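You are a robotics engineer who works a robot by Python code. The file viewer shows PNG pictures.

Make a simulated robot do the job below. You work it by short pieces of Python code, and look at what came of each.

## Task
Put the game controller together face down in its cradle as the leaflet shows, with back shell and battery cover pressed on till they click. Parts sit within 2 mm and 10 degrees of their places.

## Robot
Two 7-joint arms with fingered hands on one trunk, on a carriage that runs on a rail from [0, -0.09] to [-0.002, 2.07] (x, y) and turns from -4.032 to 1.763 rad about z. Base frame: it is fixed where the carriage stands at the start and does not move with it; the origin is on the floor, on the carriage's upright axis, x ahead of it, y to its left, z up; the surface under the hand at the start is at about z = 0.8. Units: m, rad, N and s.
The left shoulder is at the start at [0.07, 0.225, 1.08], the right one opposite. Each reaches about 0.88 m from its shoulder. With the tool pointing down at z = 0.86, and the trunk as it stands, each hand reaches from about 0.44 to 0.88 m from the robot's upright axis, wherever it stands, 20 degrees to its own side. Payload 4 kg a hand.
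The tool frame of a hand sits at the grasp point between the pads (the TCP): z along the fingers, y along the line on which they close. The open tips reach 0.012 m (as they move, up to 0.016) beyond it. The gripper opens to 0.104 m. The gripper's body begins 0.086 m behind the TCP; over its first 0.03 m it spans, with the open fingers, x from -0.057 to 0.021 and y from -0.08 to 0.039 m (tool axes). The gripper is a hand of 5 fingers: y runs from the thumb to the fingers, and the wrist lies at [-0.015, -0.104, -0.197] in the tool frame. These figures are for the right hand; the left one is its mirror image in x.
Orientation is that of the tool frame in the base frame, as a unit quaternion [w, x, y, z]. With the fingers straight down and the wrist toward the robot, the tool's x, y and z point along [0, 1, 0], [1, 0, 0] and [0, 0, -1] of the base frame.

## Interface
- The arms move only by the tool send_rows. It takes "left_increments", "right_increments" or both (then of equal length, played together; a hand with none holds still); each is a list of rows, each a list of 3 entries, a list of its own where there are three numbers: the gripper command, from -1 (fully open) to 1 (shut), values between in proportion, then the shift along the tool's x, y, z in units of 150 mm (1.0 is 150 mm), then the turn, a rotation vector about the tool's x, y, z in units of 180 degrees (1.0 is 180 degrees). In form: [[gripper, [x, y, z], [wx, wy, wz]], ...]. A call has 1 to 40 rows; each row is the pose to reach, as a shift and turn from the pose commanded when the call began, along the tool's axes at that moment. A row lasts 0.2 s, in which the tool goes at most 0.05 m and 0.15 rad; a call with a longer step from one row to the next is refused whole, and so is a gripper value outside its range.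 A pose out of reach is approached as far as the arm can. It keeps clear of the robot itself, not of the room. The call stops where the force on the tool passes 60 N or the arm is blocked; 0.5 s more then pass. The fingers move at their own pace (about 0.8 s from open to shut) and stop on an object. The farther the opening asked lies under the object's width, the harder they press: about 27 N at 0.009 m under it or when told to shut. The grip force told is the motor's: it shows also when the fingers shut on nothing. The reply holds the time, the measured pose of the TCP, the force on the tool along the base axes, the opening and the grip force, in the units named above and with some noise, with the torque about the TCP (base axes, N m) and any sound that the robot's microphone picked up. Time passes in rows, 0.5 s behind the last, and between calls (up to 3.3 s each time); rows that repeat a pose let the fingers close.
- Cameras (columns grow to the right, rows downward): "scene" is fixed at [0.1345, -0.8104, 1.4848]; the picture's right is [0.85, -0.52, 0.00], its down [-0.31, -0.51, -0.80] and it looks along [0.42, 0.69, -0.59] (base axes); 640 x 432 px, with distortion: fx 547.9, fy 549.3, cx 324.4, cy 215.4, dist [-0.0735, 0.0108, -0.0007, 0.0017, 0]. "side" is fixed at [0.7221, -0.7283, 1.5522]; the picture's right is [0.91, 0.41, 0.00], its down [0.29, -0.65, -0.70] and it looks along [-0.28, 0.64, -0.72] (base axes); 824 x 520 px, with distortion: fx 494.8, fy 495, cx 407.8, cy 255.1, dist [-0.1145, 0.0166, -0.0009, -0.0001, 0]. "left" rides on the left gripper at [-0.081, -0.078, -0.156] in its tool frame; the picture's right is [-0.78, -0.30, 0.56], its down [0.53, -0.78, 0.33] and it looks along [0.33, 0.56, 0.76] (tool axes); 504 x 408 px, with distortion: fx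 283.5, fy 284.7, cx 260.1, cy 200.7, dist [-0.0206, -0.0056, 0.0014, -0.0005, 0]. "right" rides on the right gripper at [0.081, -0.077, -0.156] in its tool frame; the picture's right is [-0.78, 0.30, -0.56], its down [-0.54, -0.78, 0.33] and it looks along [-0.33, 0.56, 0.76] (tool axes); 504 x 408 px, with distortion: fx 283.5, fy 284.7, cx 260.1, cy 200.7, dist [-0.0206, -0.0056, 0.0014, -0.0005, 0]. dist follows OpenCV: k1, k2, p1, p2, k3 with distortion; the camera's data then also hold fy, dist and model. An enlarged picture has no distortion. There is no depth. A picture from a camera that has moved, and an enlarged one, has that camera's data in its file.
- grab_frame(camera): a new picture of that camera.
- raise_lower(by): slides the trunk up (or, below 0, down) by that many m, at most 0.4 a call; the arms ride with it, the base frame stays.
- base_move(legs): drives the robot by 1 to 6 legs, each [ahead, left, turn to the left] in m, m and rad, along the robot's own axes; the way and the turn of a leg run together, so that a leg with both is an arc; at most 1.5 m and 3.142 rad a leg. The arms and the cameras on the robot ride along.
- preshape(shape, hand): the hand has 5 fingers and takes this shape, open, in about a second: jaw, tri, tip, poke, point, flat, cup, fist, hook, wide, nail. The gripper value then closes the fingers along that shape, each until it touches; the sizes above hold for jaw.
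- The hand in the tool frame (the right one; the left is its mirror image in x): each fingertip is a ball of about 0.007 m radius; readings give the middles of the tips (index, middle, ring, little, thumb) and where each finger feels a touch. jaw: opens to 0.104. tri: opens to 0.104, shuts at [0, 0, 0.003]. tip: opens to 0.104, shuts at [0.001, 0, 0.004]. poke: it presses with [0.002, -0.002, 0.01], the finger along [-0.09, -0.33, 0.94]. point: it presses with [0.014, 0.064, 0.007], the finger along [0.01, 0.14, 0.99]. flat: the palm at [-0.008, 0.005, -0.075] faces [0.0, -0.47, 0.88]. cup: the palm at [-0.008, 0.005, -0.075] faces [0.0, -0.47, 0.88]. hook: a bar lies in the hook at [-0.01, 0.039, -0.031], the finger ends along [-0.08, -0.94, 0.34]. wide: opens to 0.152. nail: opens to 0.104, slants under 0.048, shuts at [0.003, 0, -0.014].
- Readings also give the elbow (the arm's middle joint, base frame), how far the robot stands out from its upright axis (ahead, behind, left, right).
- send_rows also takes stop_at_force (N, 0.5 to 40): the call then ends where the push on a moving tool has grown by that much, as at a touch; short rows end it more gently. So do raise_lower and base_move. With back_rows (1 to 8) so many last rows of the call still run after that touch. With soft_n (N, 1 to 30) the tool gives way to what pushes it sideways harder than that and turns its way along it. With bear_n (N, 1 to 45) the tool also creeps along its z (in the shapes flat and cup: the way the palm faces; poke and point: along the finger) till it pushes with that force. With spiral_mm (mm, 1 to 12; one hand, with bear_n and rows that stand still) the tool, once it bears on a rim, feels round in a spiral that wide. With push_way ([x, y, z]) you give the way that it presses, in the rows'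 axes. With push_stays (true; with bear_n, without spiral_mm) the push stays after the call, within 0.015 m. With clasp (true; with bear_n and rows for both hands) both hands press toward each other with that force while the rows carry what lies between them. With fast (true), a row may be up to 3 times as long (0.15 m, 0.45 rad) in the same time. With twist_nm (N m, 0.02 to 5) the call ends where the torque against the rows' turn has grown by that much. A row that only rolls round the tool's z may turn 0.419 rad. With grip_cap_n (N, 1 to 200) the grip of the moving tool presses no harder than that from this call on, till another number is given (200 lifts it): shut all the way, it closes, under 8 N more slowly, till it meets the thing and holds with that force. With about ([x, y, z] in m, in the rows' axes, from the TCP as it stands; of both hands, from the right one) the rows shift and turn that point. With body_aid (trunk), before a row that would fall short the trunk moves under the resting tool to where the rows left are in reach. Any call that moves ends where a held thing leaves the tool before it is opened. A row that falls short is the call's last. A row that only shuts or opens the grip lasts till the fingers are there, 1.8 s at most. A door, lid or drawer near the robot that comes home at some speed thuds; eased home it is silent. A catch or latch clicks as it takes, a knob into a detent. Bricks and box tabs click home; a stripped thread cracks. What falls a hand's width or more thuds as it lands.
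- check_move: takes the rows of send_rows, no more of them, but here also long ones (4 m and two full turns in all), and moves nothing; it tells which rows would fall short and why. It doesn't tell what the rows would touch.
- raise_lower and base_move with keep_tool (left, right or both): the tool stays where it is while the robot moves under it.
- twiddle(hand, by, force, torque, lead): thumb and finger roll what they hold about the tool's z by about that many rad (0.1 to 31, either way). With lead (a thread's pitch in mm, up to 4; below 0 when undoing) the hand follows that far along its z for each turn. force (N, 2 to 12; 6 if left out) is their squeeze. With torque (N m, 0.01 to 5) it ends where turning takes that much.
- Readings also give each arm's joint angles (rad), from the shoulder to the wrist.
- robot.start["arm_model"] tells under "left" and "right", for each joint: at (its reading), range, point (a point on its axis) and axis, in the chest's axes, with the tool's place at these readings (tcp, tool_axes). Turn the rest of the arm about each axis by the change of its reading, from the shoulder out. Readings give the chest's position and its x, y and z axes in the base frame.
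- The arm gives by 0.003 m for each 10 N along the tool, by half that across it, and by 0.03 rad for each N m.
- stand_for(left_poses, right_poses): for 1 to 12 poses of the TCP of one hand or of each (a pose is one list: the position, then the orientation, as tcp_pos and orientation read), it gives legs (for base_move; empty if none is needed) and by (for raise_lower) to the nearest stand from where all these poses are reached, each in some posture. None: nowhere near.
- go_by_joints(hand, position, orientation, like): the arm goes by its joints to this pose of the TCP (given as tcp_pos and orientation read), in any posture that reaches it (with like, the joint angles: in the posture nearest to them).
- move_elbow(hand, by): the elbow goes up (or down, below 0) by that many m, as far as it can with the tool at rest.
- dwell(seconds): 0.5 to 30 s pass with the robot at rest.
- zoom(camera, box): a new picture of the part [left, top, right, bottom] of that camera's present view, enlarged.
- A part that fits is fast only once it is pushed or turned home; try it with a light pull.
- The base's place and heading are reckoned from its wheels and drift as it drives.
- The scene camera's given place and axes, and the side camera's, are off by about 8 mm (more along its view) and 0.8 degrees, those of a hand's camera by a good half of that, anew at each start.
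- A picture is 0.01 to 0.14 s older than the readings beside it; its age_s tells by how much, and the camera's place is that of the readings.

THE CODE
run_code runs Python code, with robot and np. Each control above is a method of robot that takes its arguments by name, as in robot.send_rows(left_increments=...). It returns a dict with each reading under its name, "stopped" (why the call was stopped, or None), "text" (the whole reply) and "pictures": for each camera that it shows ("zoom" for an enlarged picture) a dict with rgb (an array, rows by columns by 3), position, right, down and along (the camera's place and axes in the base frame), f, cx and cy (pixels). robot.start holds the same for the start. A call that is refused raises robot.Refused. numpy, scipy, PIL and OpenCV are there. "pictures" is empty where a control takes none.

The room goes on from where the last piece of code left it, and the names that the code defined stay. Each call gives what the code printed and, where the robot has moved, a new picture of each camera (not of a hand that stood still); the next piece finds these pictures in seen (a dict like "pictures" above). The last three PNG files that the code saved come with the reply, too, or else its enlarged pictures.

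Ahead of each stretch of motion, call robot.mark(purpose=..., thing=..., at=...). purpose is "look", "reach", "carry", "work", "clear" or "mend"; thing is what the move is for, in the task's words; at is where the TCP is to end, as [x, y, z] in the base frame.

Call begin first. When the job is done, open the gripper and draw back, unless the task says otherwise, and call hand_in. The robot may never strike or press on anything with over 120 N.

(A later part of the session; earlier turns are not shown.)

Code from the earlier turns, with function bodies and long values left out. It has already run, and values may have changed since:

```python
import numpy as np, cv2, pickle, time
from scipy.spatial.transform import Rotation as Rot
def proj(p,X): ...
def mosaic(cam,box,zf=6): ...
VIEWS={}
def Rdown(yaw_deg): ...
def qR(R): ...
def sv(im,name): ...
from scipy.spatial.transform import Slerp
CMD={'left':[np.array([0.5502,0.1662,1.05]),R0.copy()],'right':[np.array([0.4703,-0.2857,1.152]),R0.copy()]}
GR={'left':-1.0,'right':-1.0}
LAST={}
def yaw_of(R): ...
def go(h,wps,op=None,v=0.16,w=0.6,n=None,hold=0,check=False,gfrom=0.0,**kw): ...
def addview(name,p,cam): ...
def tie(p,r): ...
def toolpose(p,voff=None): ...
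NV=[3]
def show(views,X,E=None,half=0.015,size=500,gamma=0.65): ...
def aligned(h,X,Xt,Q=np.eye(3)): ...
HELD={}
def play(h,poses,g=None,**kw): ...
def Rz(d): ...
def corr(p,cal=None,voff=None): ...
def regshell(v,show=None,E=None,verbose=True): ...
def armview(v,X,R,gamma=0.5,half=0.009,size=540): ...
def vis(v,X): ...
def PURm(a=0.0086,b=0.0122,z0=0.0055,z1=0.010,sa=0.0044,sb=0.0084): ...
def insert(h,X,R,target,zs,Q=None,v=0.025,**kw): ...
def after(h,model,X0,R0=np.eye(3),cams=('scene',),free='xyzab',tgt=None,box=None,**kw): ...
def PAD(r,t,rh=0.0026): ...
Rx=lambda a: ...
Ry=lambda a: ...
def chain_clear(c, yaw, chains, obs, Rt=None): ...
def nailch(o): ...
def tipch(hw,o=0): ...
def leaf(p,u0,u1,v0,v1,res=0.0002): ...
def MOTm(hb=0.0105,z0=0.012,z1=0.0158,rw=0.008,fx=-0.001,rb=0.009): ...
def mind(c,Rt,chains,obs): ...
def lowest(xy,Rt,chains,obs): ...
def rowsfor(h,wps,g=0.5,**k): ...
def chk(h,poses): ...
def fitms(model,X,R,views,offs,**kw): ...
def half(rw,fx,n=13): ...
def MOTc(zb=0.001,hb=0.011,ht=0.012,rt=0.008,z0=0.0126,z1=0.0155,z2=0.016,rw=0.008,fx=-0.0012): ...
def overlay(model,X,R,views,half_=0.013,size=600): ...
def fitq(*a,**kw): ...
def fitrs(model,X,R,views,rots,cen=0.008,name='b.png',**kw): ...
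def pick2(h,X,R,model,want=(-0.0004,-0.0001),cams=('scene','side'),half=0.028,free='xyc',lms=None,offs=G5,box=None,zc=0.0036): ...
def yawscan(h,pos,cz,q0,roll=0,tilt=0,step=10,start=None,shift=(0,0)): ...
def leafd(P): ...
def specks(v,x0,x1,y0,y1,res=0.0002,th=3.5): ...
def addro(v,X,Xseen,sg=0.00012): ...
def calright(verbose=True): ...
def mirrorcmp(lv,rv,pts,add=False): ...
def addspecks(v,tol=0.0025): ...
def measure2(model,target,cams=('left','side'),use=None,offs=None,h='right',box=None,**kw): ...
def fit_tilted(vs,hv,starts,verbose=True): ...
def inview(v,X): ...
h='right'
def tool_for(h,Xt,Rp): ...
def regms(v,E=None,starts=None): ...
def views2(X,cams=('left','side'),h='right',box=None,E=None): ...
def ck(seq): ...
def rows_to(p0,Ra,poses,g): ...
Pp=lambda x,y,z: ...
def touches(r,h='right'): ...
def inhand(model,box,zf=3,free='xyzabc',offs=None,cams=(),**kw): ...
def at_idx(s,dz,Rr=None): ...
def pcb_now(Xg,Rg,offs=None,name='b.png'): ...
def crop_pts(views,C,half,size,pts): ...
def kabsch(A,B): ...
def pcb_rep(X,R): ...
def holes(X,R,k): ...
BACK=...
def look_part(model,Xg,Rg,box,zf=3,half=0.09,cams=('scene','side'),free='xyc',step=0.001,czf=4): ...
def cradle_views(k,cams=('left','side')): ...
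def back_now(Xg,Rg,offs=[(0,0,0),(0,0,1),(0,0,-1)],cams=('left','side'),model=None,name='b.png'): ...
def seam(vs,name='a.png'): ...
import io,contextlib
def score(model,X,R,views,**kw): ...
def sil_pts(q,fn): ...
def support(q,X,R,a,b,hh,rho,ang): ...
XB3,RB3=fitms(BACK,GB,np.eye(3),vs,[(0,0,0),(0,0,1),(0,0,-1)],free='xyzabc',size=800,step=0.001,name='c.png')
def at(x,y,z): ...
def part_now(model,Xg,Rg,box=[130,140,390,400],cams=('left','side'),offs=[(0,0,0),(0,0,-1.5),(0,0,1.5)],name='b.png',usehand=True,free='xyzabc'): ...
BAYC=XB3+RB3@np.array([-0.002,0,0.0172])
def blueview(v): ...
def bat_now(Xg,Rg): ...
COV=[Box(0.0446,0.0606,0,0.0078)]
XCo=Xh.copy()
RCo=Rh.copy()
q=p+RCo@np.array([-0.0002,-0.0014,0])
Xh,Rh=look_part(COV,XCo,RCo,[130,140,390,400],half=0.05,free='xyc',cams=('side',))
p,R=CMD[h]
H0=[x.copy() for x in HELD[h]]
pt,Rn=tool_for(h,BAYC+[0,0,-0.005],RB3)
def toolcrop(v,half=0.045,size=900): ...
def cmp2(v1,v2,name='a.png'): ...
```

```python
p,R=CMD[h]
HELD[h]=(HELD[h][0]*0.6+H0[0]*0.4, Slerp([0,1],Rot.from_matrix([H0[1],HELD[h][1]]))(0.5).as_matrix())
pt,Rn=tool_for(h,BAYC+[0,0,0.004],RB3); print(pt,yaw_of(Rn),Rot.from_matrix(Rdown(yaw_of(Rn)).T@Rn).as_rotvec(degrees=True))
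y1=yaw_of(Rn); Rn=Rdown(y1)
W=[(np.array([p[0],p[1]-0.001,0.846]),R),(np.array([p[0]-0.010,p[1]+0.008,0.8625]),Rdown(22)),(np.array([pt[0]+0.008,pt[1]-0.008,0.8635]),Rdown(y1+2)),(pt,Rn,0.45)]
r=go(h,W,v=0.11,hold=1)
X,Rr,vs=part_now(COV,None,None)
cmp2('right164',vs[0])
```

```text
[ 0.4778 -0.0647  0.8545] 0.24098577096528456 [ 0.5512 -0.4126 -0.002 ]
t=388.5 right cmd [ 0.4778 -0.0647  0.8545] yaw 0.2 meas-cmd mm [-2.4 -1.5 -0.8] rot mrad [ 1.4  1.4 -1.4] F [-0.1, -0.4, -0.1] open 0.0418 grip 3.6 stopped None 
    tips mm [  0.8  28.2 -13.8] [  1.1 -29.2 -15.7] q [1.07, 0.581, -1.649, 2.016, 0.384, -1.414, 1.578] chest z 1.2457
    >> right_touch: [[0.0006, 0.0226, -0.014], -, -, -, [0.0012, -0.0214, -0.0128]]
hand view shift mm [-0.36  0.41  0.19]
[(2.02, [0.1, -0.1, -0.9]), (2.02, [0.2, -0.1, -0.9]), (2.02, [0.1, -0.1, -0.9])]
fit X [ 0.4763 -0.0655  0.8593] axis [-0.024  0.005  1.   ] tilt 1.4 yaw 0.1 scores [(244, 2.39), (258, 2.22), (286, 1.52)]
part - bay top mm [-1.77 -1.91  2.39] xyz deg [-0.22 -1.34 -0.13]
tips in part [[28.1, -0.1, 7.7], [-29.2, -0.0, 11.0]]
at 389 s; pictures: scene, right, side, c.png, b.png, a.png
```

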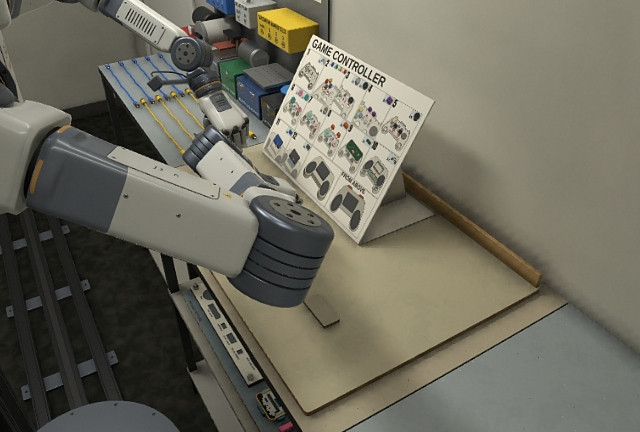

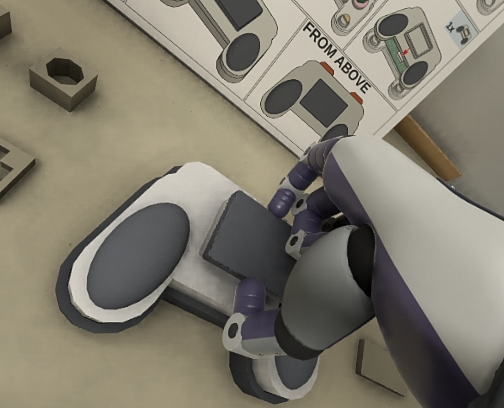

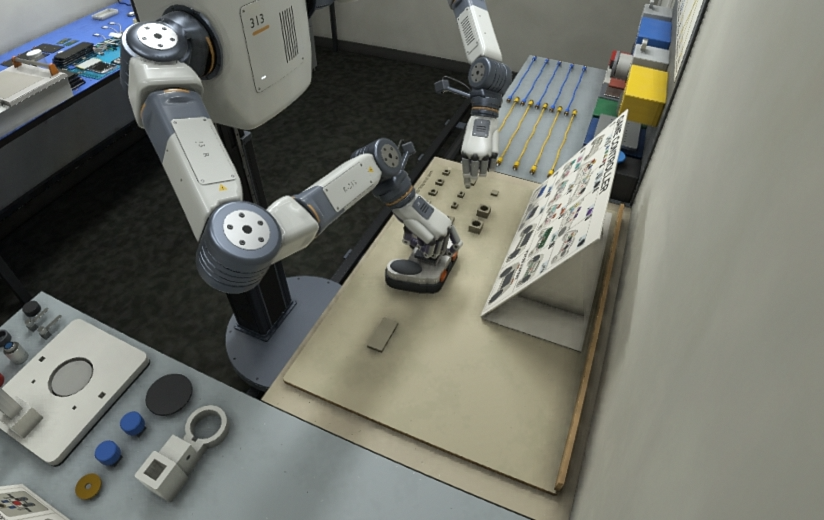

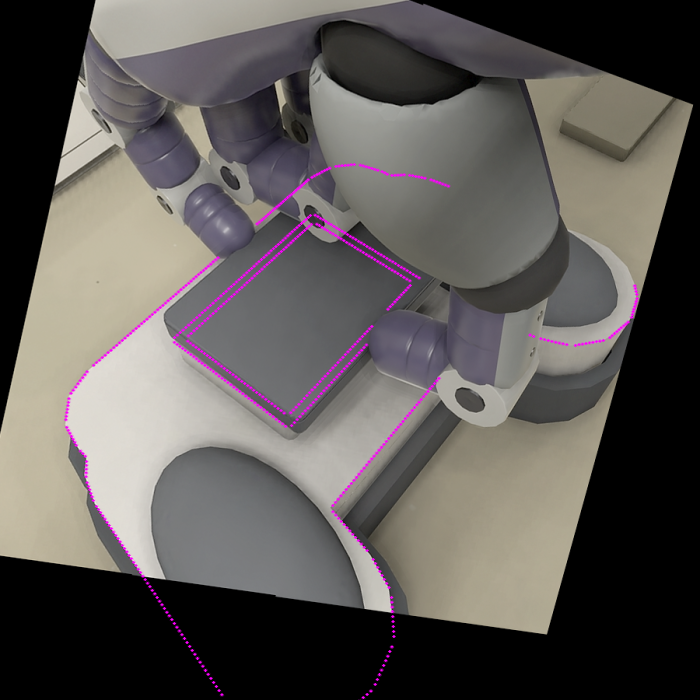

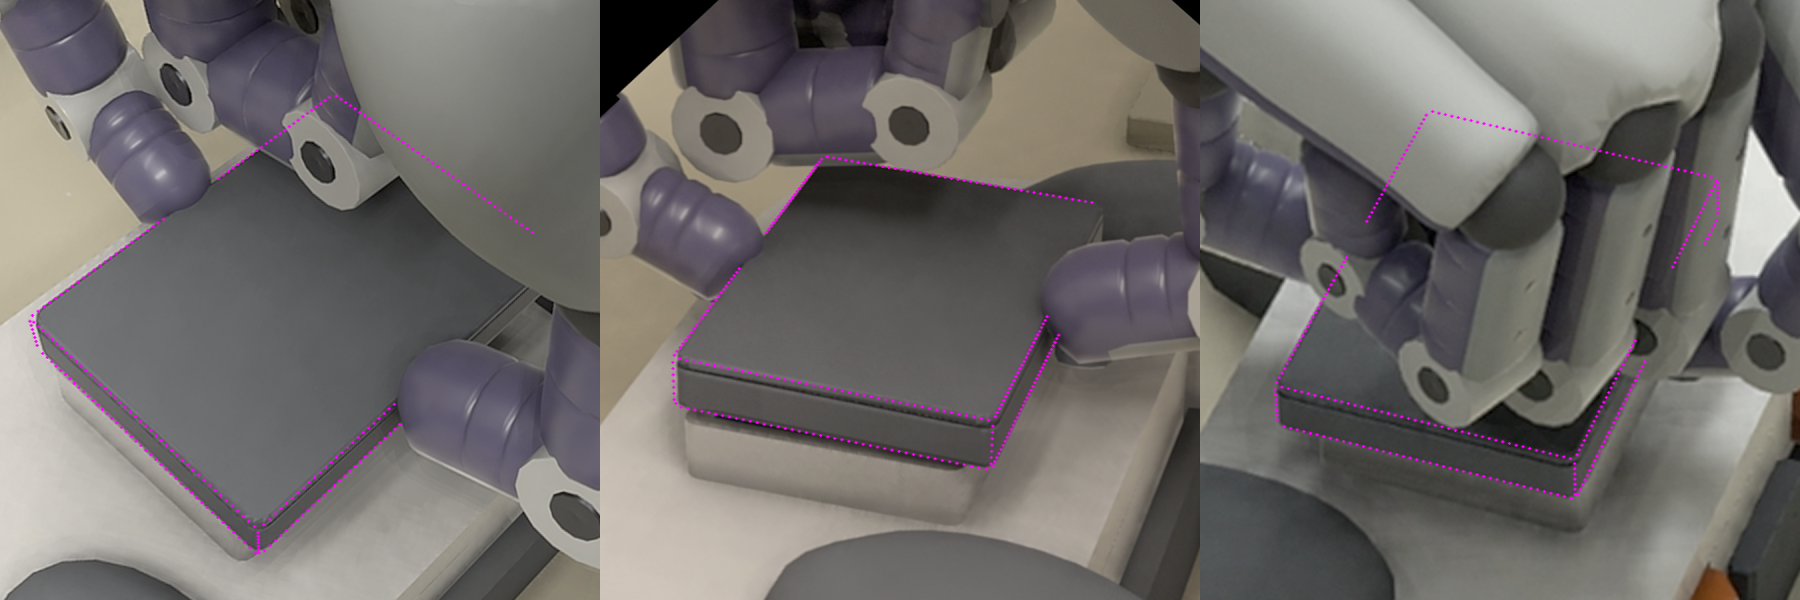

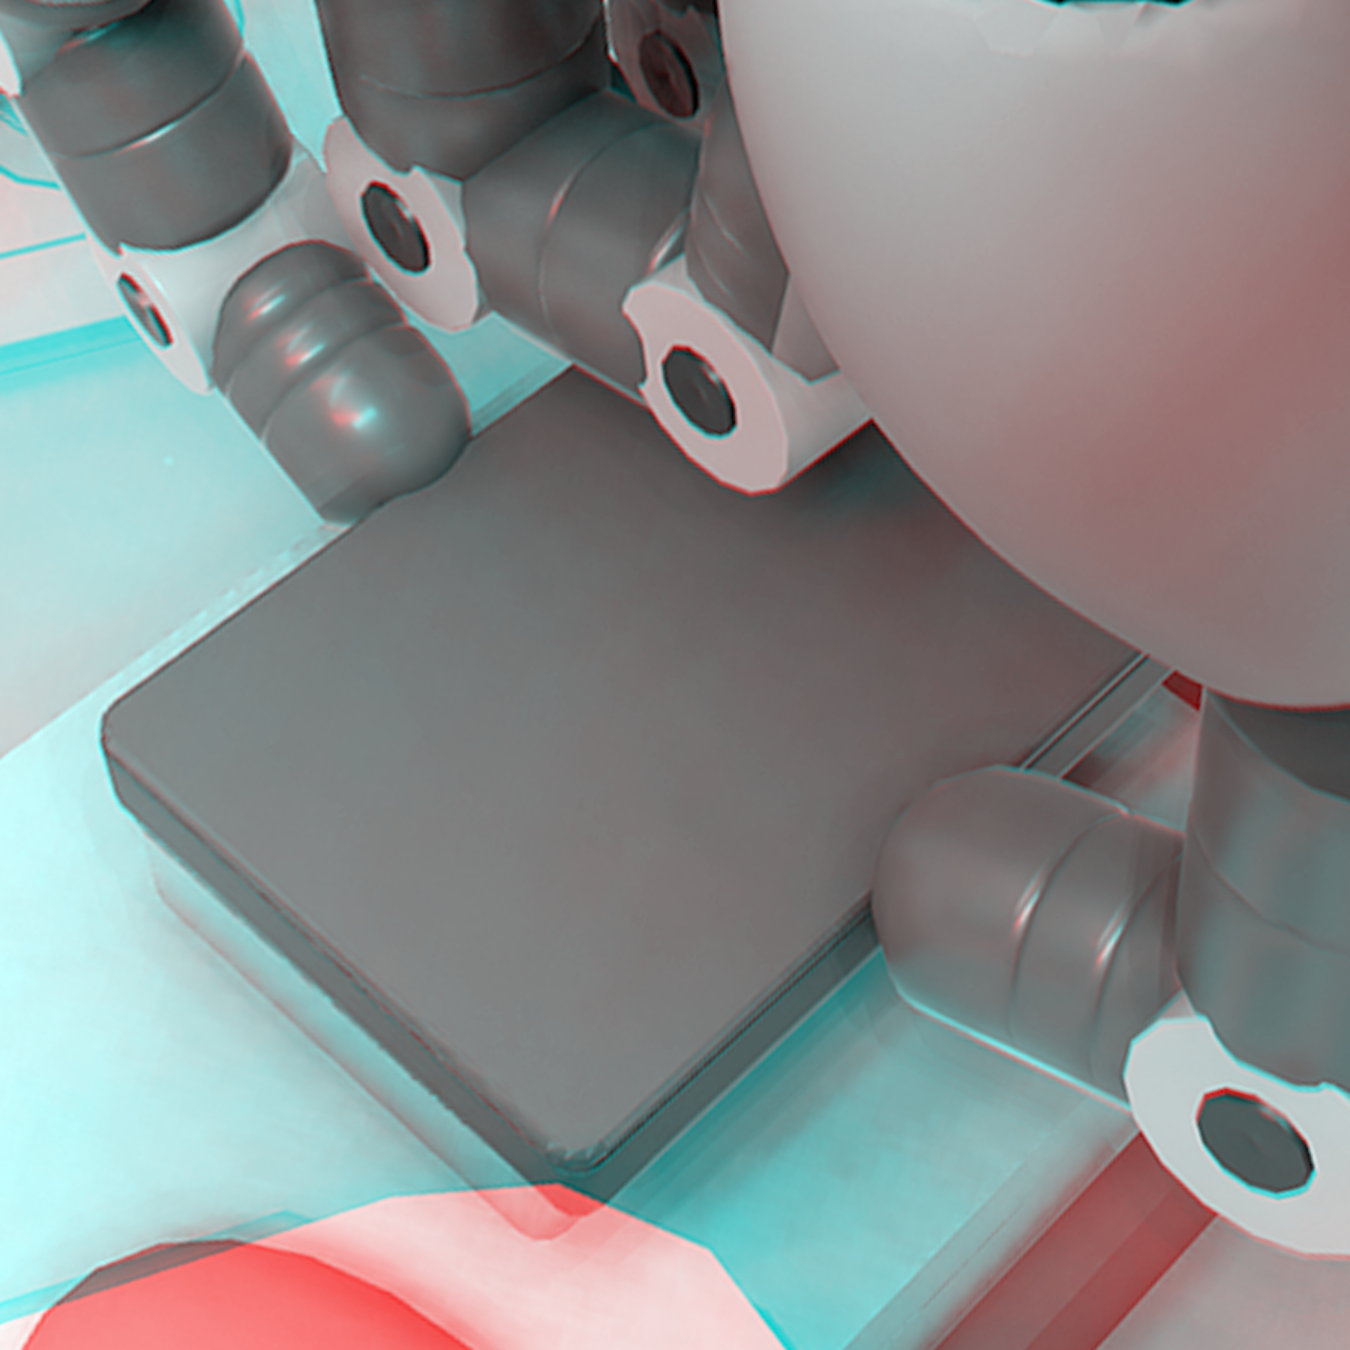

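```python
Q=Ry(0.9)@Rz(0.1)
d=BAYC-X
pts=[aligned(h,X,X+np.array([d[0]*f,d[1]*f,-z]),Q) for f,z in ((0.6,0.0004),(1,0.001),(1,0.001))]
r=play(h,pts)
X,Rr,vs=part_now(COV,None,None,offs=[(0,0,0),(0,0,-1),(0.5,0.5,-1)])
```

```text
t=389.3 right cmd [ 0.4795 -0.0628  0.8535] yaw 0.3 meas-cmd mm [-1.9 -0.5  1.5] rot mrad [-2.9  4.1 -3.1] F [-0.2, 0.1, 0.0] open 0.0418 grip 3.2 stopped None 
    tips mm [  0.8  28.2 -13.8] [  1.1 -29.2 -15.7] q [1.075, 0.572, -1.642, 2.002, 0.414, -1.415, 1.564] chest z 1.2457
    >> right_touch: [[0.0014, 0.0226, -0.0139], -, -, -, [0.0016, -0.0217, -0.0132]]
hand view shift mm [ 0.75  1.34 -1.47]
[(1.75, [0.6, -0.3, -3.2]), (1.75, [0.6, -0.3, -3.2]), (1.7, [0.5, -0.1, -2.2])]
fit X [ 0.4778 -0.064   0.8595] axis [-0.001 -0.001  1.   ] tilt 0.1 yaw 0.0 scores [(240, 1.57), (253, 2.12), (287, 1.55)]
part - bay top mm [-0.29 -0.4   2.6 ] xyz deg [ 0.11 -0.07 -0.18]
tips in part [[27.6, 0.3, 10.1], [-29.8, 0.2, 13.1]]
at 389 s; pictures: scene, side, c.png, b.png
```

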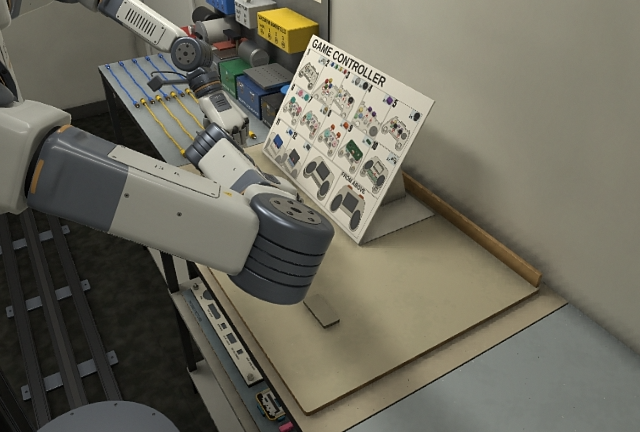

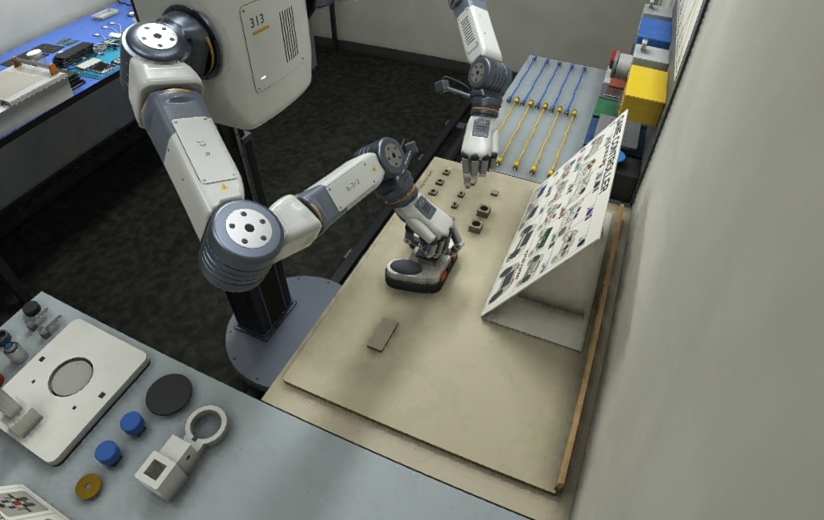

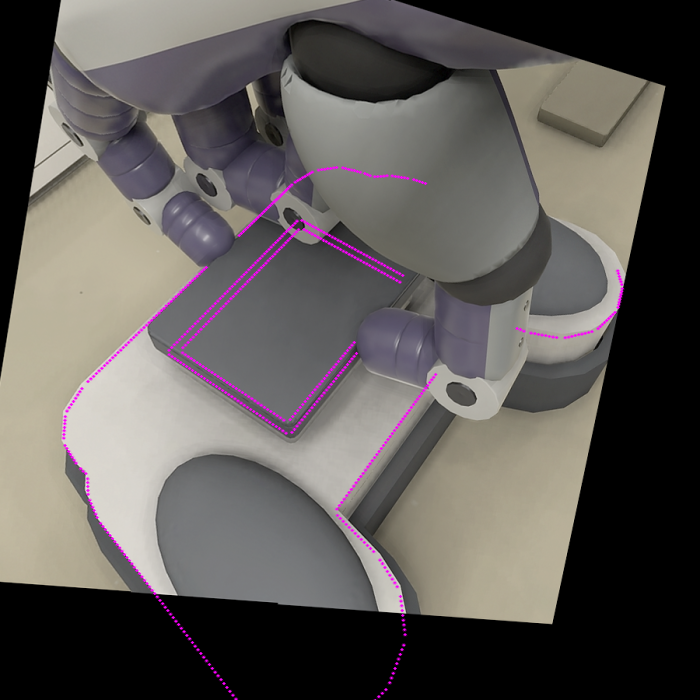

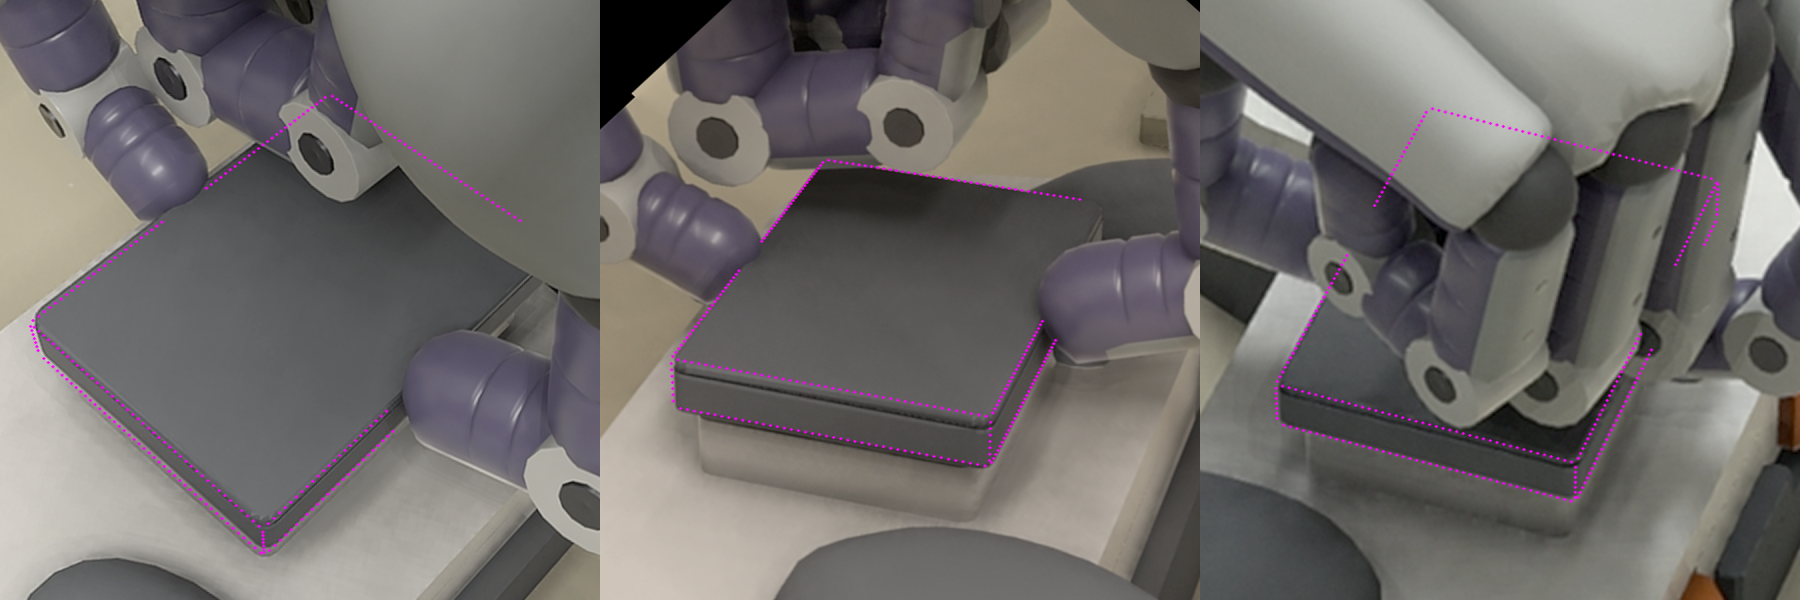

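```python
def reg_hand(hv):
    p_=VIEWS[hv]; p_.pop('shift',None)
    f=io.StringIO()
    with contextlib.redirect_stdout(f): Xb,Rb=fitms(BACK[:1],XB3,RB3,[hv],[(0,0,0),(1,1,0),(-1,-1,0),(0,0,1.5),(0,0,-1.5),(1,-1,0),(-1,1,0)],hv=hv,free='xyz',size=700,step=0.001,name='c.png',prior=(0.003,)*3+(0.1,)*3)
    p_['shift']=Xb-XB3; print('shift',(p_['shift']*1e3).round(2),f.getvalue()[-30:].strip())
def cov_fit(vs,X,Rr):
    for V_ in (vs[1:],vs):
        f=io.StringIO()
        with contextlib.redirect_stdout(f): X1,R1=fitms(COV,X,Rr,V_,[(0,0,0),(0,0,-1),(0.5,0.5,0),(-0.5,-0.5,0)],hv=vs[0],free='xyzabc',size=600,step=0.001,name='b.png')
        t,Rt=toolpose(VIEWS[vs[0]]); t=t-VIEWS[vs[0]]['shift']
        print(len(V_),'views',((X1-BAYC)*1e3).round(2),Rot.from_matrix(RB3.T@R1).as_euler('xyz',degrees=True).round(2),'in tool',(Rt.T@(X1-t)*1e3).round(2),f.getvalue().split('scores')[-1].strip())
    return X1,R1
reg_hand('right165'); cov_fit(['right165','left165','side165'],BAYC+np.array([-1.77,-1.91,2.39])*1e-3,Ry(-1.3))
reg_hand(vs[0]); X,Rr=cov_fit(vs,X,Rr)
```

```text
shift [-0.27  0.43 -0.02] yaw 0.2 scores [(359, 2.24)]
2 views [-1.74 -1.94  1.9 ] [-1.26 -1.19 -0.23] in tool [ 0.96  0.44 -4.7 ] [(257, 2.33), (281, 1.54)]
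3 views [-1.73 -1.98  2.37] [-0.27 -1.47 -0.14] in tool [ 0.92  0.44 -5.17] [(244, 2.35), (258, 2.16), (287, 1.51)]
shift [0.29 1.22 0.87] 1 yaw 0.2 scores [(360, 2.2)]
2 views [-0.29 -0.19  2.17] [-0.95 -0.13 -0.06] in tool [ 0.82  0.36 -5.05] [(255, 2.43), (288, 1.62)]
3 views [-0.17 -0.25  2.18] [-0.91 -0.63 -0.27] in tool [ 0.76  0.48 -5.07] [(242, 2.43), (255, 2.35), (287, 1.6)]
at 389 s; pictures: c.png, b.png
```

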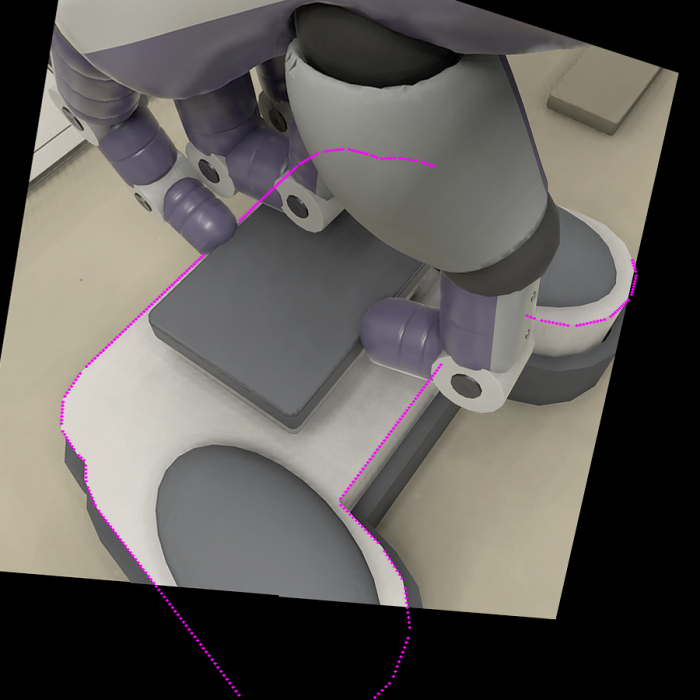

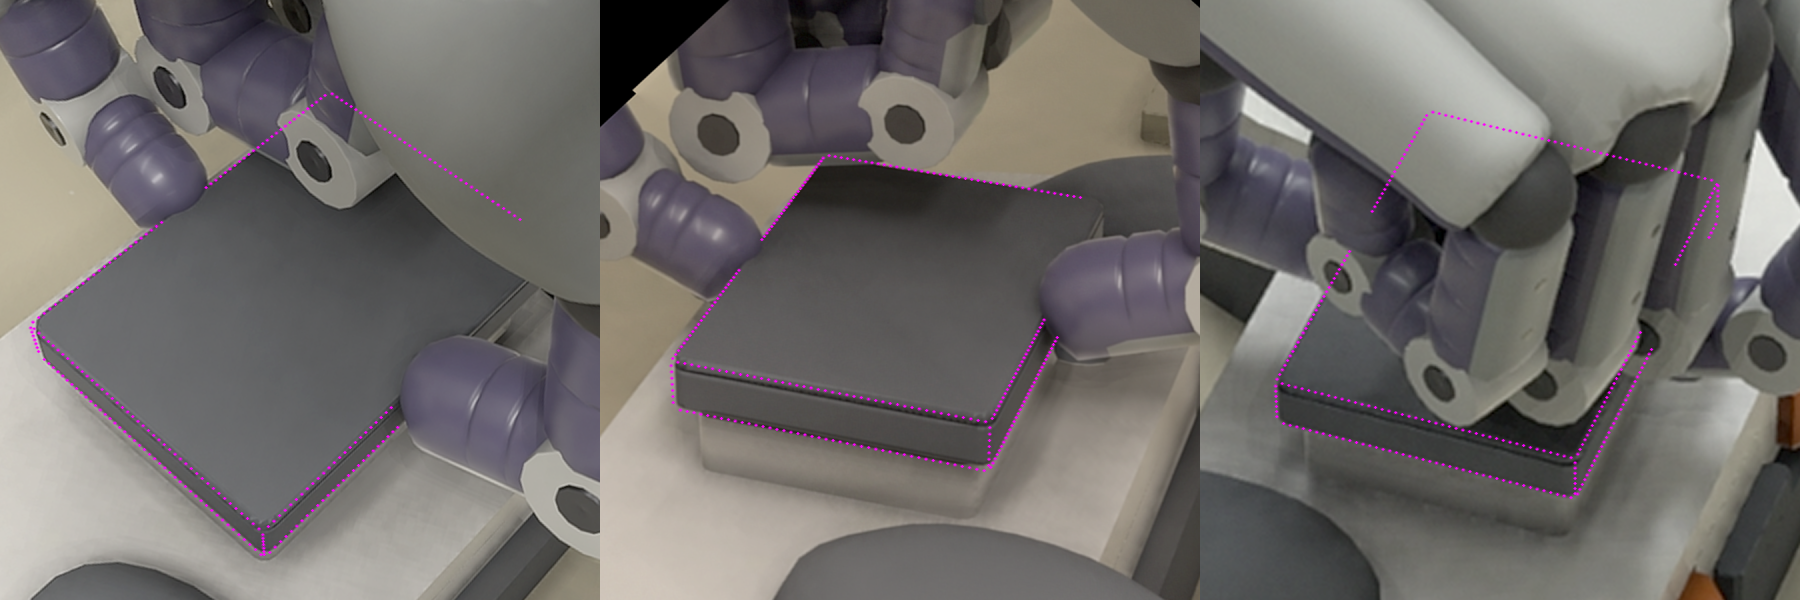

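```python
p,R=CMD[h]
pts=[(p+np.array([0.0002,0.00025,-z]),R) for z in (0.0013,0.0024,0.0032)]
r=play(h,pts)
def cov_now(Xg,Rg):
    k=NV[0]; NV[0]+=1; hv=h+str(k)
    p_=addview(hv,mosaic(h,[60,130,400,408],3),h); tie(p_,LAST['r']); vs=[hv]+cradle_views(k,('left','side'))
    reg_hand(hv); X1,R1=cov_fit(vs,Xg,Rg); sv(show(vs,BAYC,half=0.045,size=620),'c.png'); return X1,R1,vs
X,Rr,vs=cov_now(X+[0.0002,0.0002,-0.003],Rr)
```

```text
t=390.2 right cmd [ 0.4797 -0.0625  0.8503] yaw 0.3 meas-cmd mm [-1.9 -1.6 -0.5] rot mrad [-2.9  4.1 -3.1] F [-0.5, -0.2, 0.3] open 0.0418 grip 3.5 stopped None 
    tips mm [  0.8  28.2 -13.8] [  1.1 -29.2 -15.7] q [1.07, 0.571, -1.644, 1.995, 0.407, -1.408, 1.566] chest z 1.2457
    >> right_touch: [[0.0005, 0.0225, -0.0141], -, -, -, [0.0005, -0.0227, -0.0127]]
shift [ 0.51  0.84 -0.04] yaw 0.2 scores [(352, 2.82)]
2 views [-0.22 -0.07 -0.83] [-0.31 -0.09  0.1 ] in tool [ 1.1   0.35 -5.58] [(253, 2.3), (290, 1.51)]
3 views [-0.24 -0.25 -0.88] [-0.3  -0.46 -0.06] in tool [ 0.92  0.33 -5.52] [(243, 2.42), (253, 2.21), (291, 1.5)]
at 390 s; pictures: scene, right, side, b.png, c.png
```

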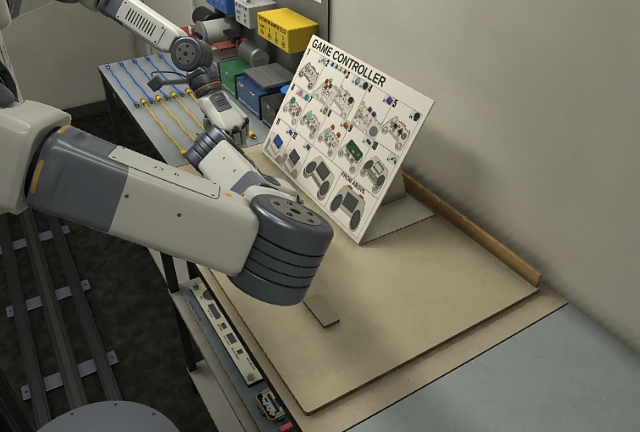

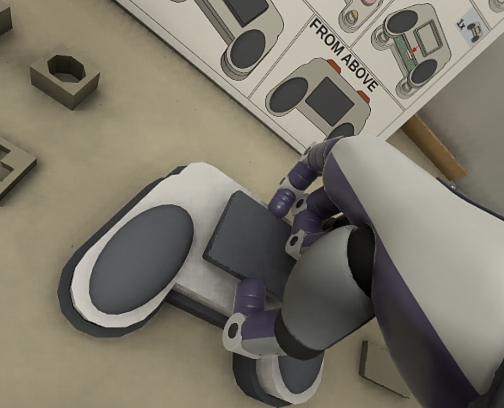

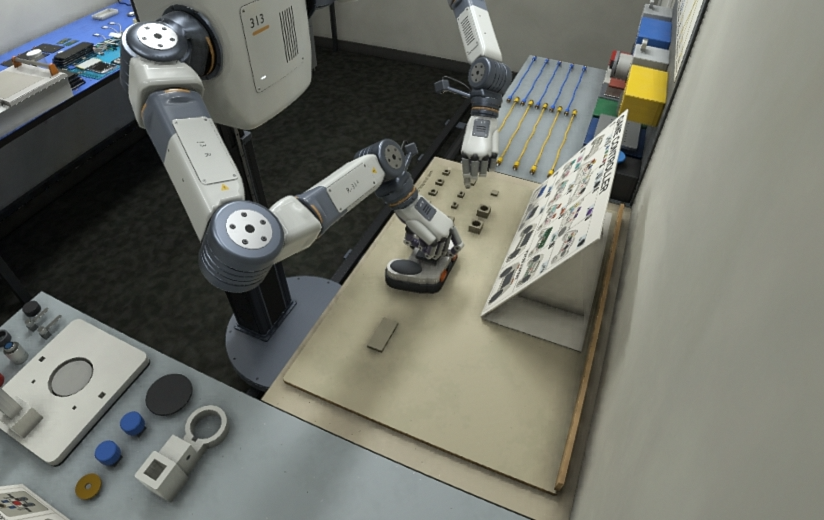

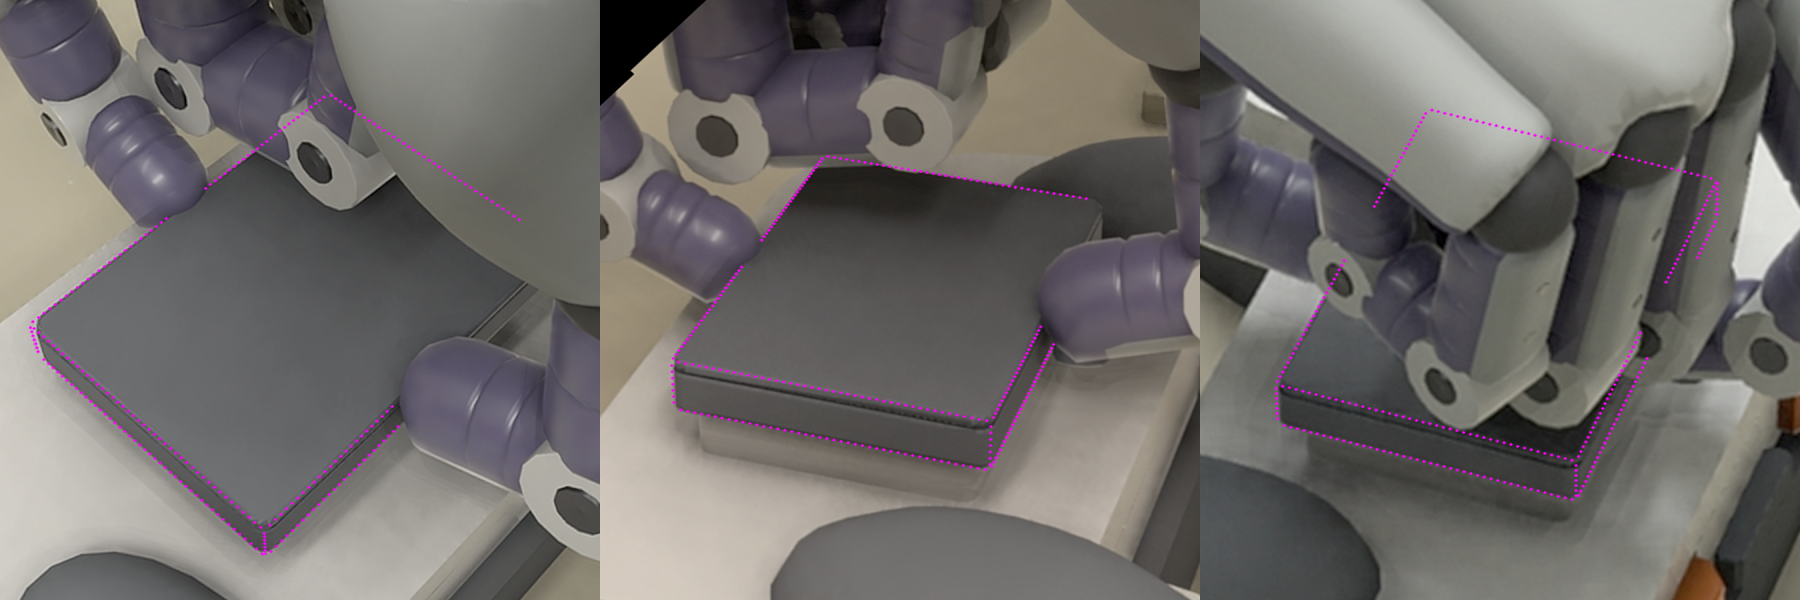

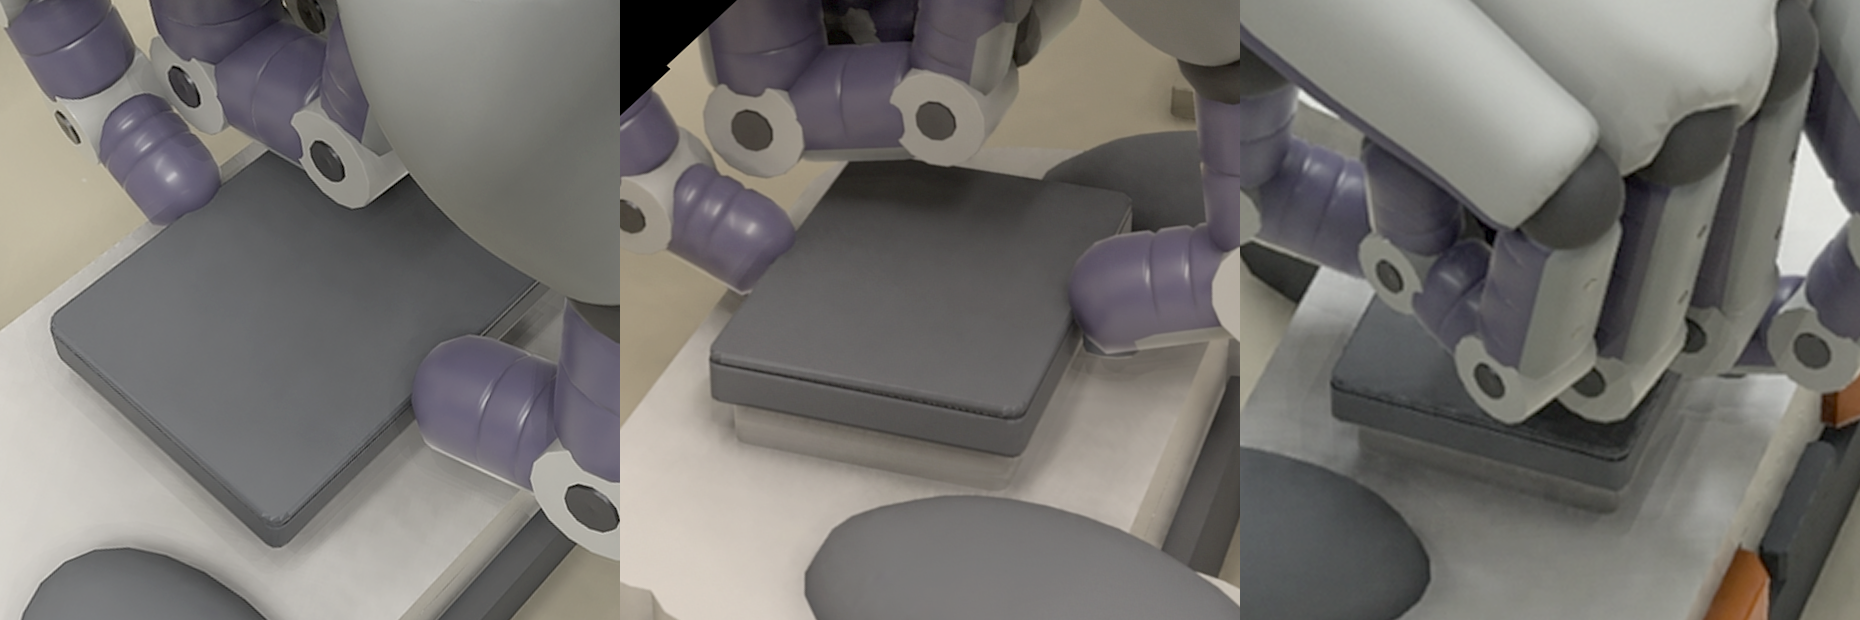

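```python
p,R=CMD[h]; vprev=vs[0]
pts=[(p+np.array([0.0001,0.0001,-z]),R) for z in (0.0013,0.0026,0.0039,0.005)]
r=play(h,pts,stop_at_force=2.5)
X,Rr,vs=cov_now(X+[0.0,0.0,-0.004],Rr)
cmp2(vprev,vs[0])
```

```text
t=391.3 right cmd [ 0.4798 -0.0624  0.8453] yaw 0.3 meas-cmd mm [-1.8 -0.5 -1.1] rot mrad [-2.9  4.1 -3.1] F [-0.2, 0.7, 0.4] open 0.0418 grip 3.5 stopped None 
    tips mm [  0.8  28.2 -13.8] [  1.1 -29.2 -15.7] q [1.061, 0.567, -1.648, 1.983, 0.398, -1.401, 1.566] chest z 1.2447
    >> right_touch: [[0.0017, 0.0239, -0.0143], -, -, -, [0.0014, -0.0226, -0.0139]]
shift [ 0.11  1.11 -1.05] yaw 0.2 scores [(345, 2.78)]
2 views [ 0.39  0.51 -4.9 ] [-0.34 -0.01 -0.12] in tool [ 0.92  0.34 -6.28] [(251, 1.94), (294, 1.42)]
3 views [ 0.45  0.31 -4.96] [-0.44 -0.21 -0.19] in tool [ 0.72  0.39 -6.22] [(242, 2.32), (251, 1.9), (293, 1.39)]
at 391 s; pictures: scene, right, side, b.png, c.png, a.png
```

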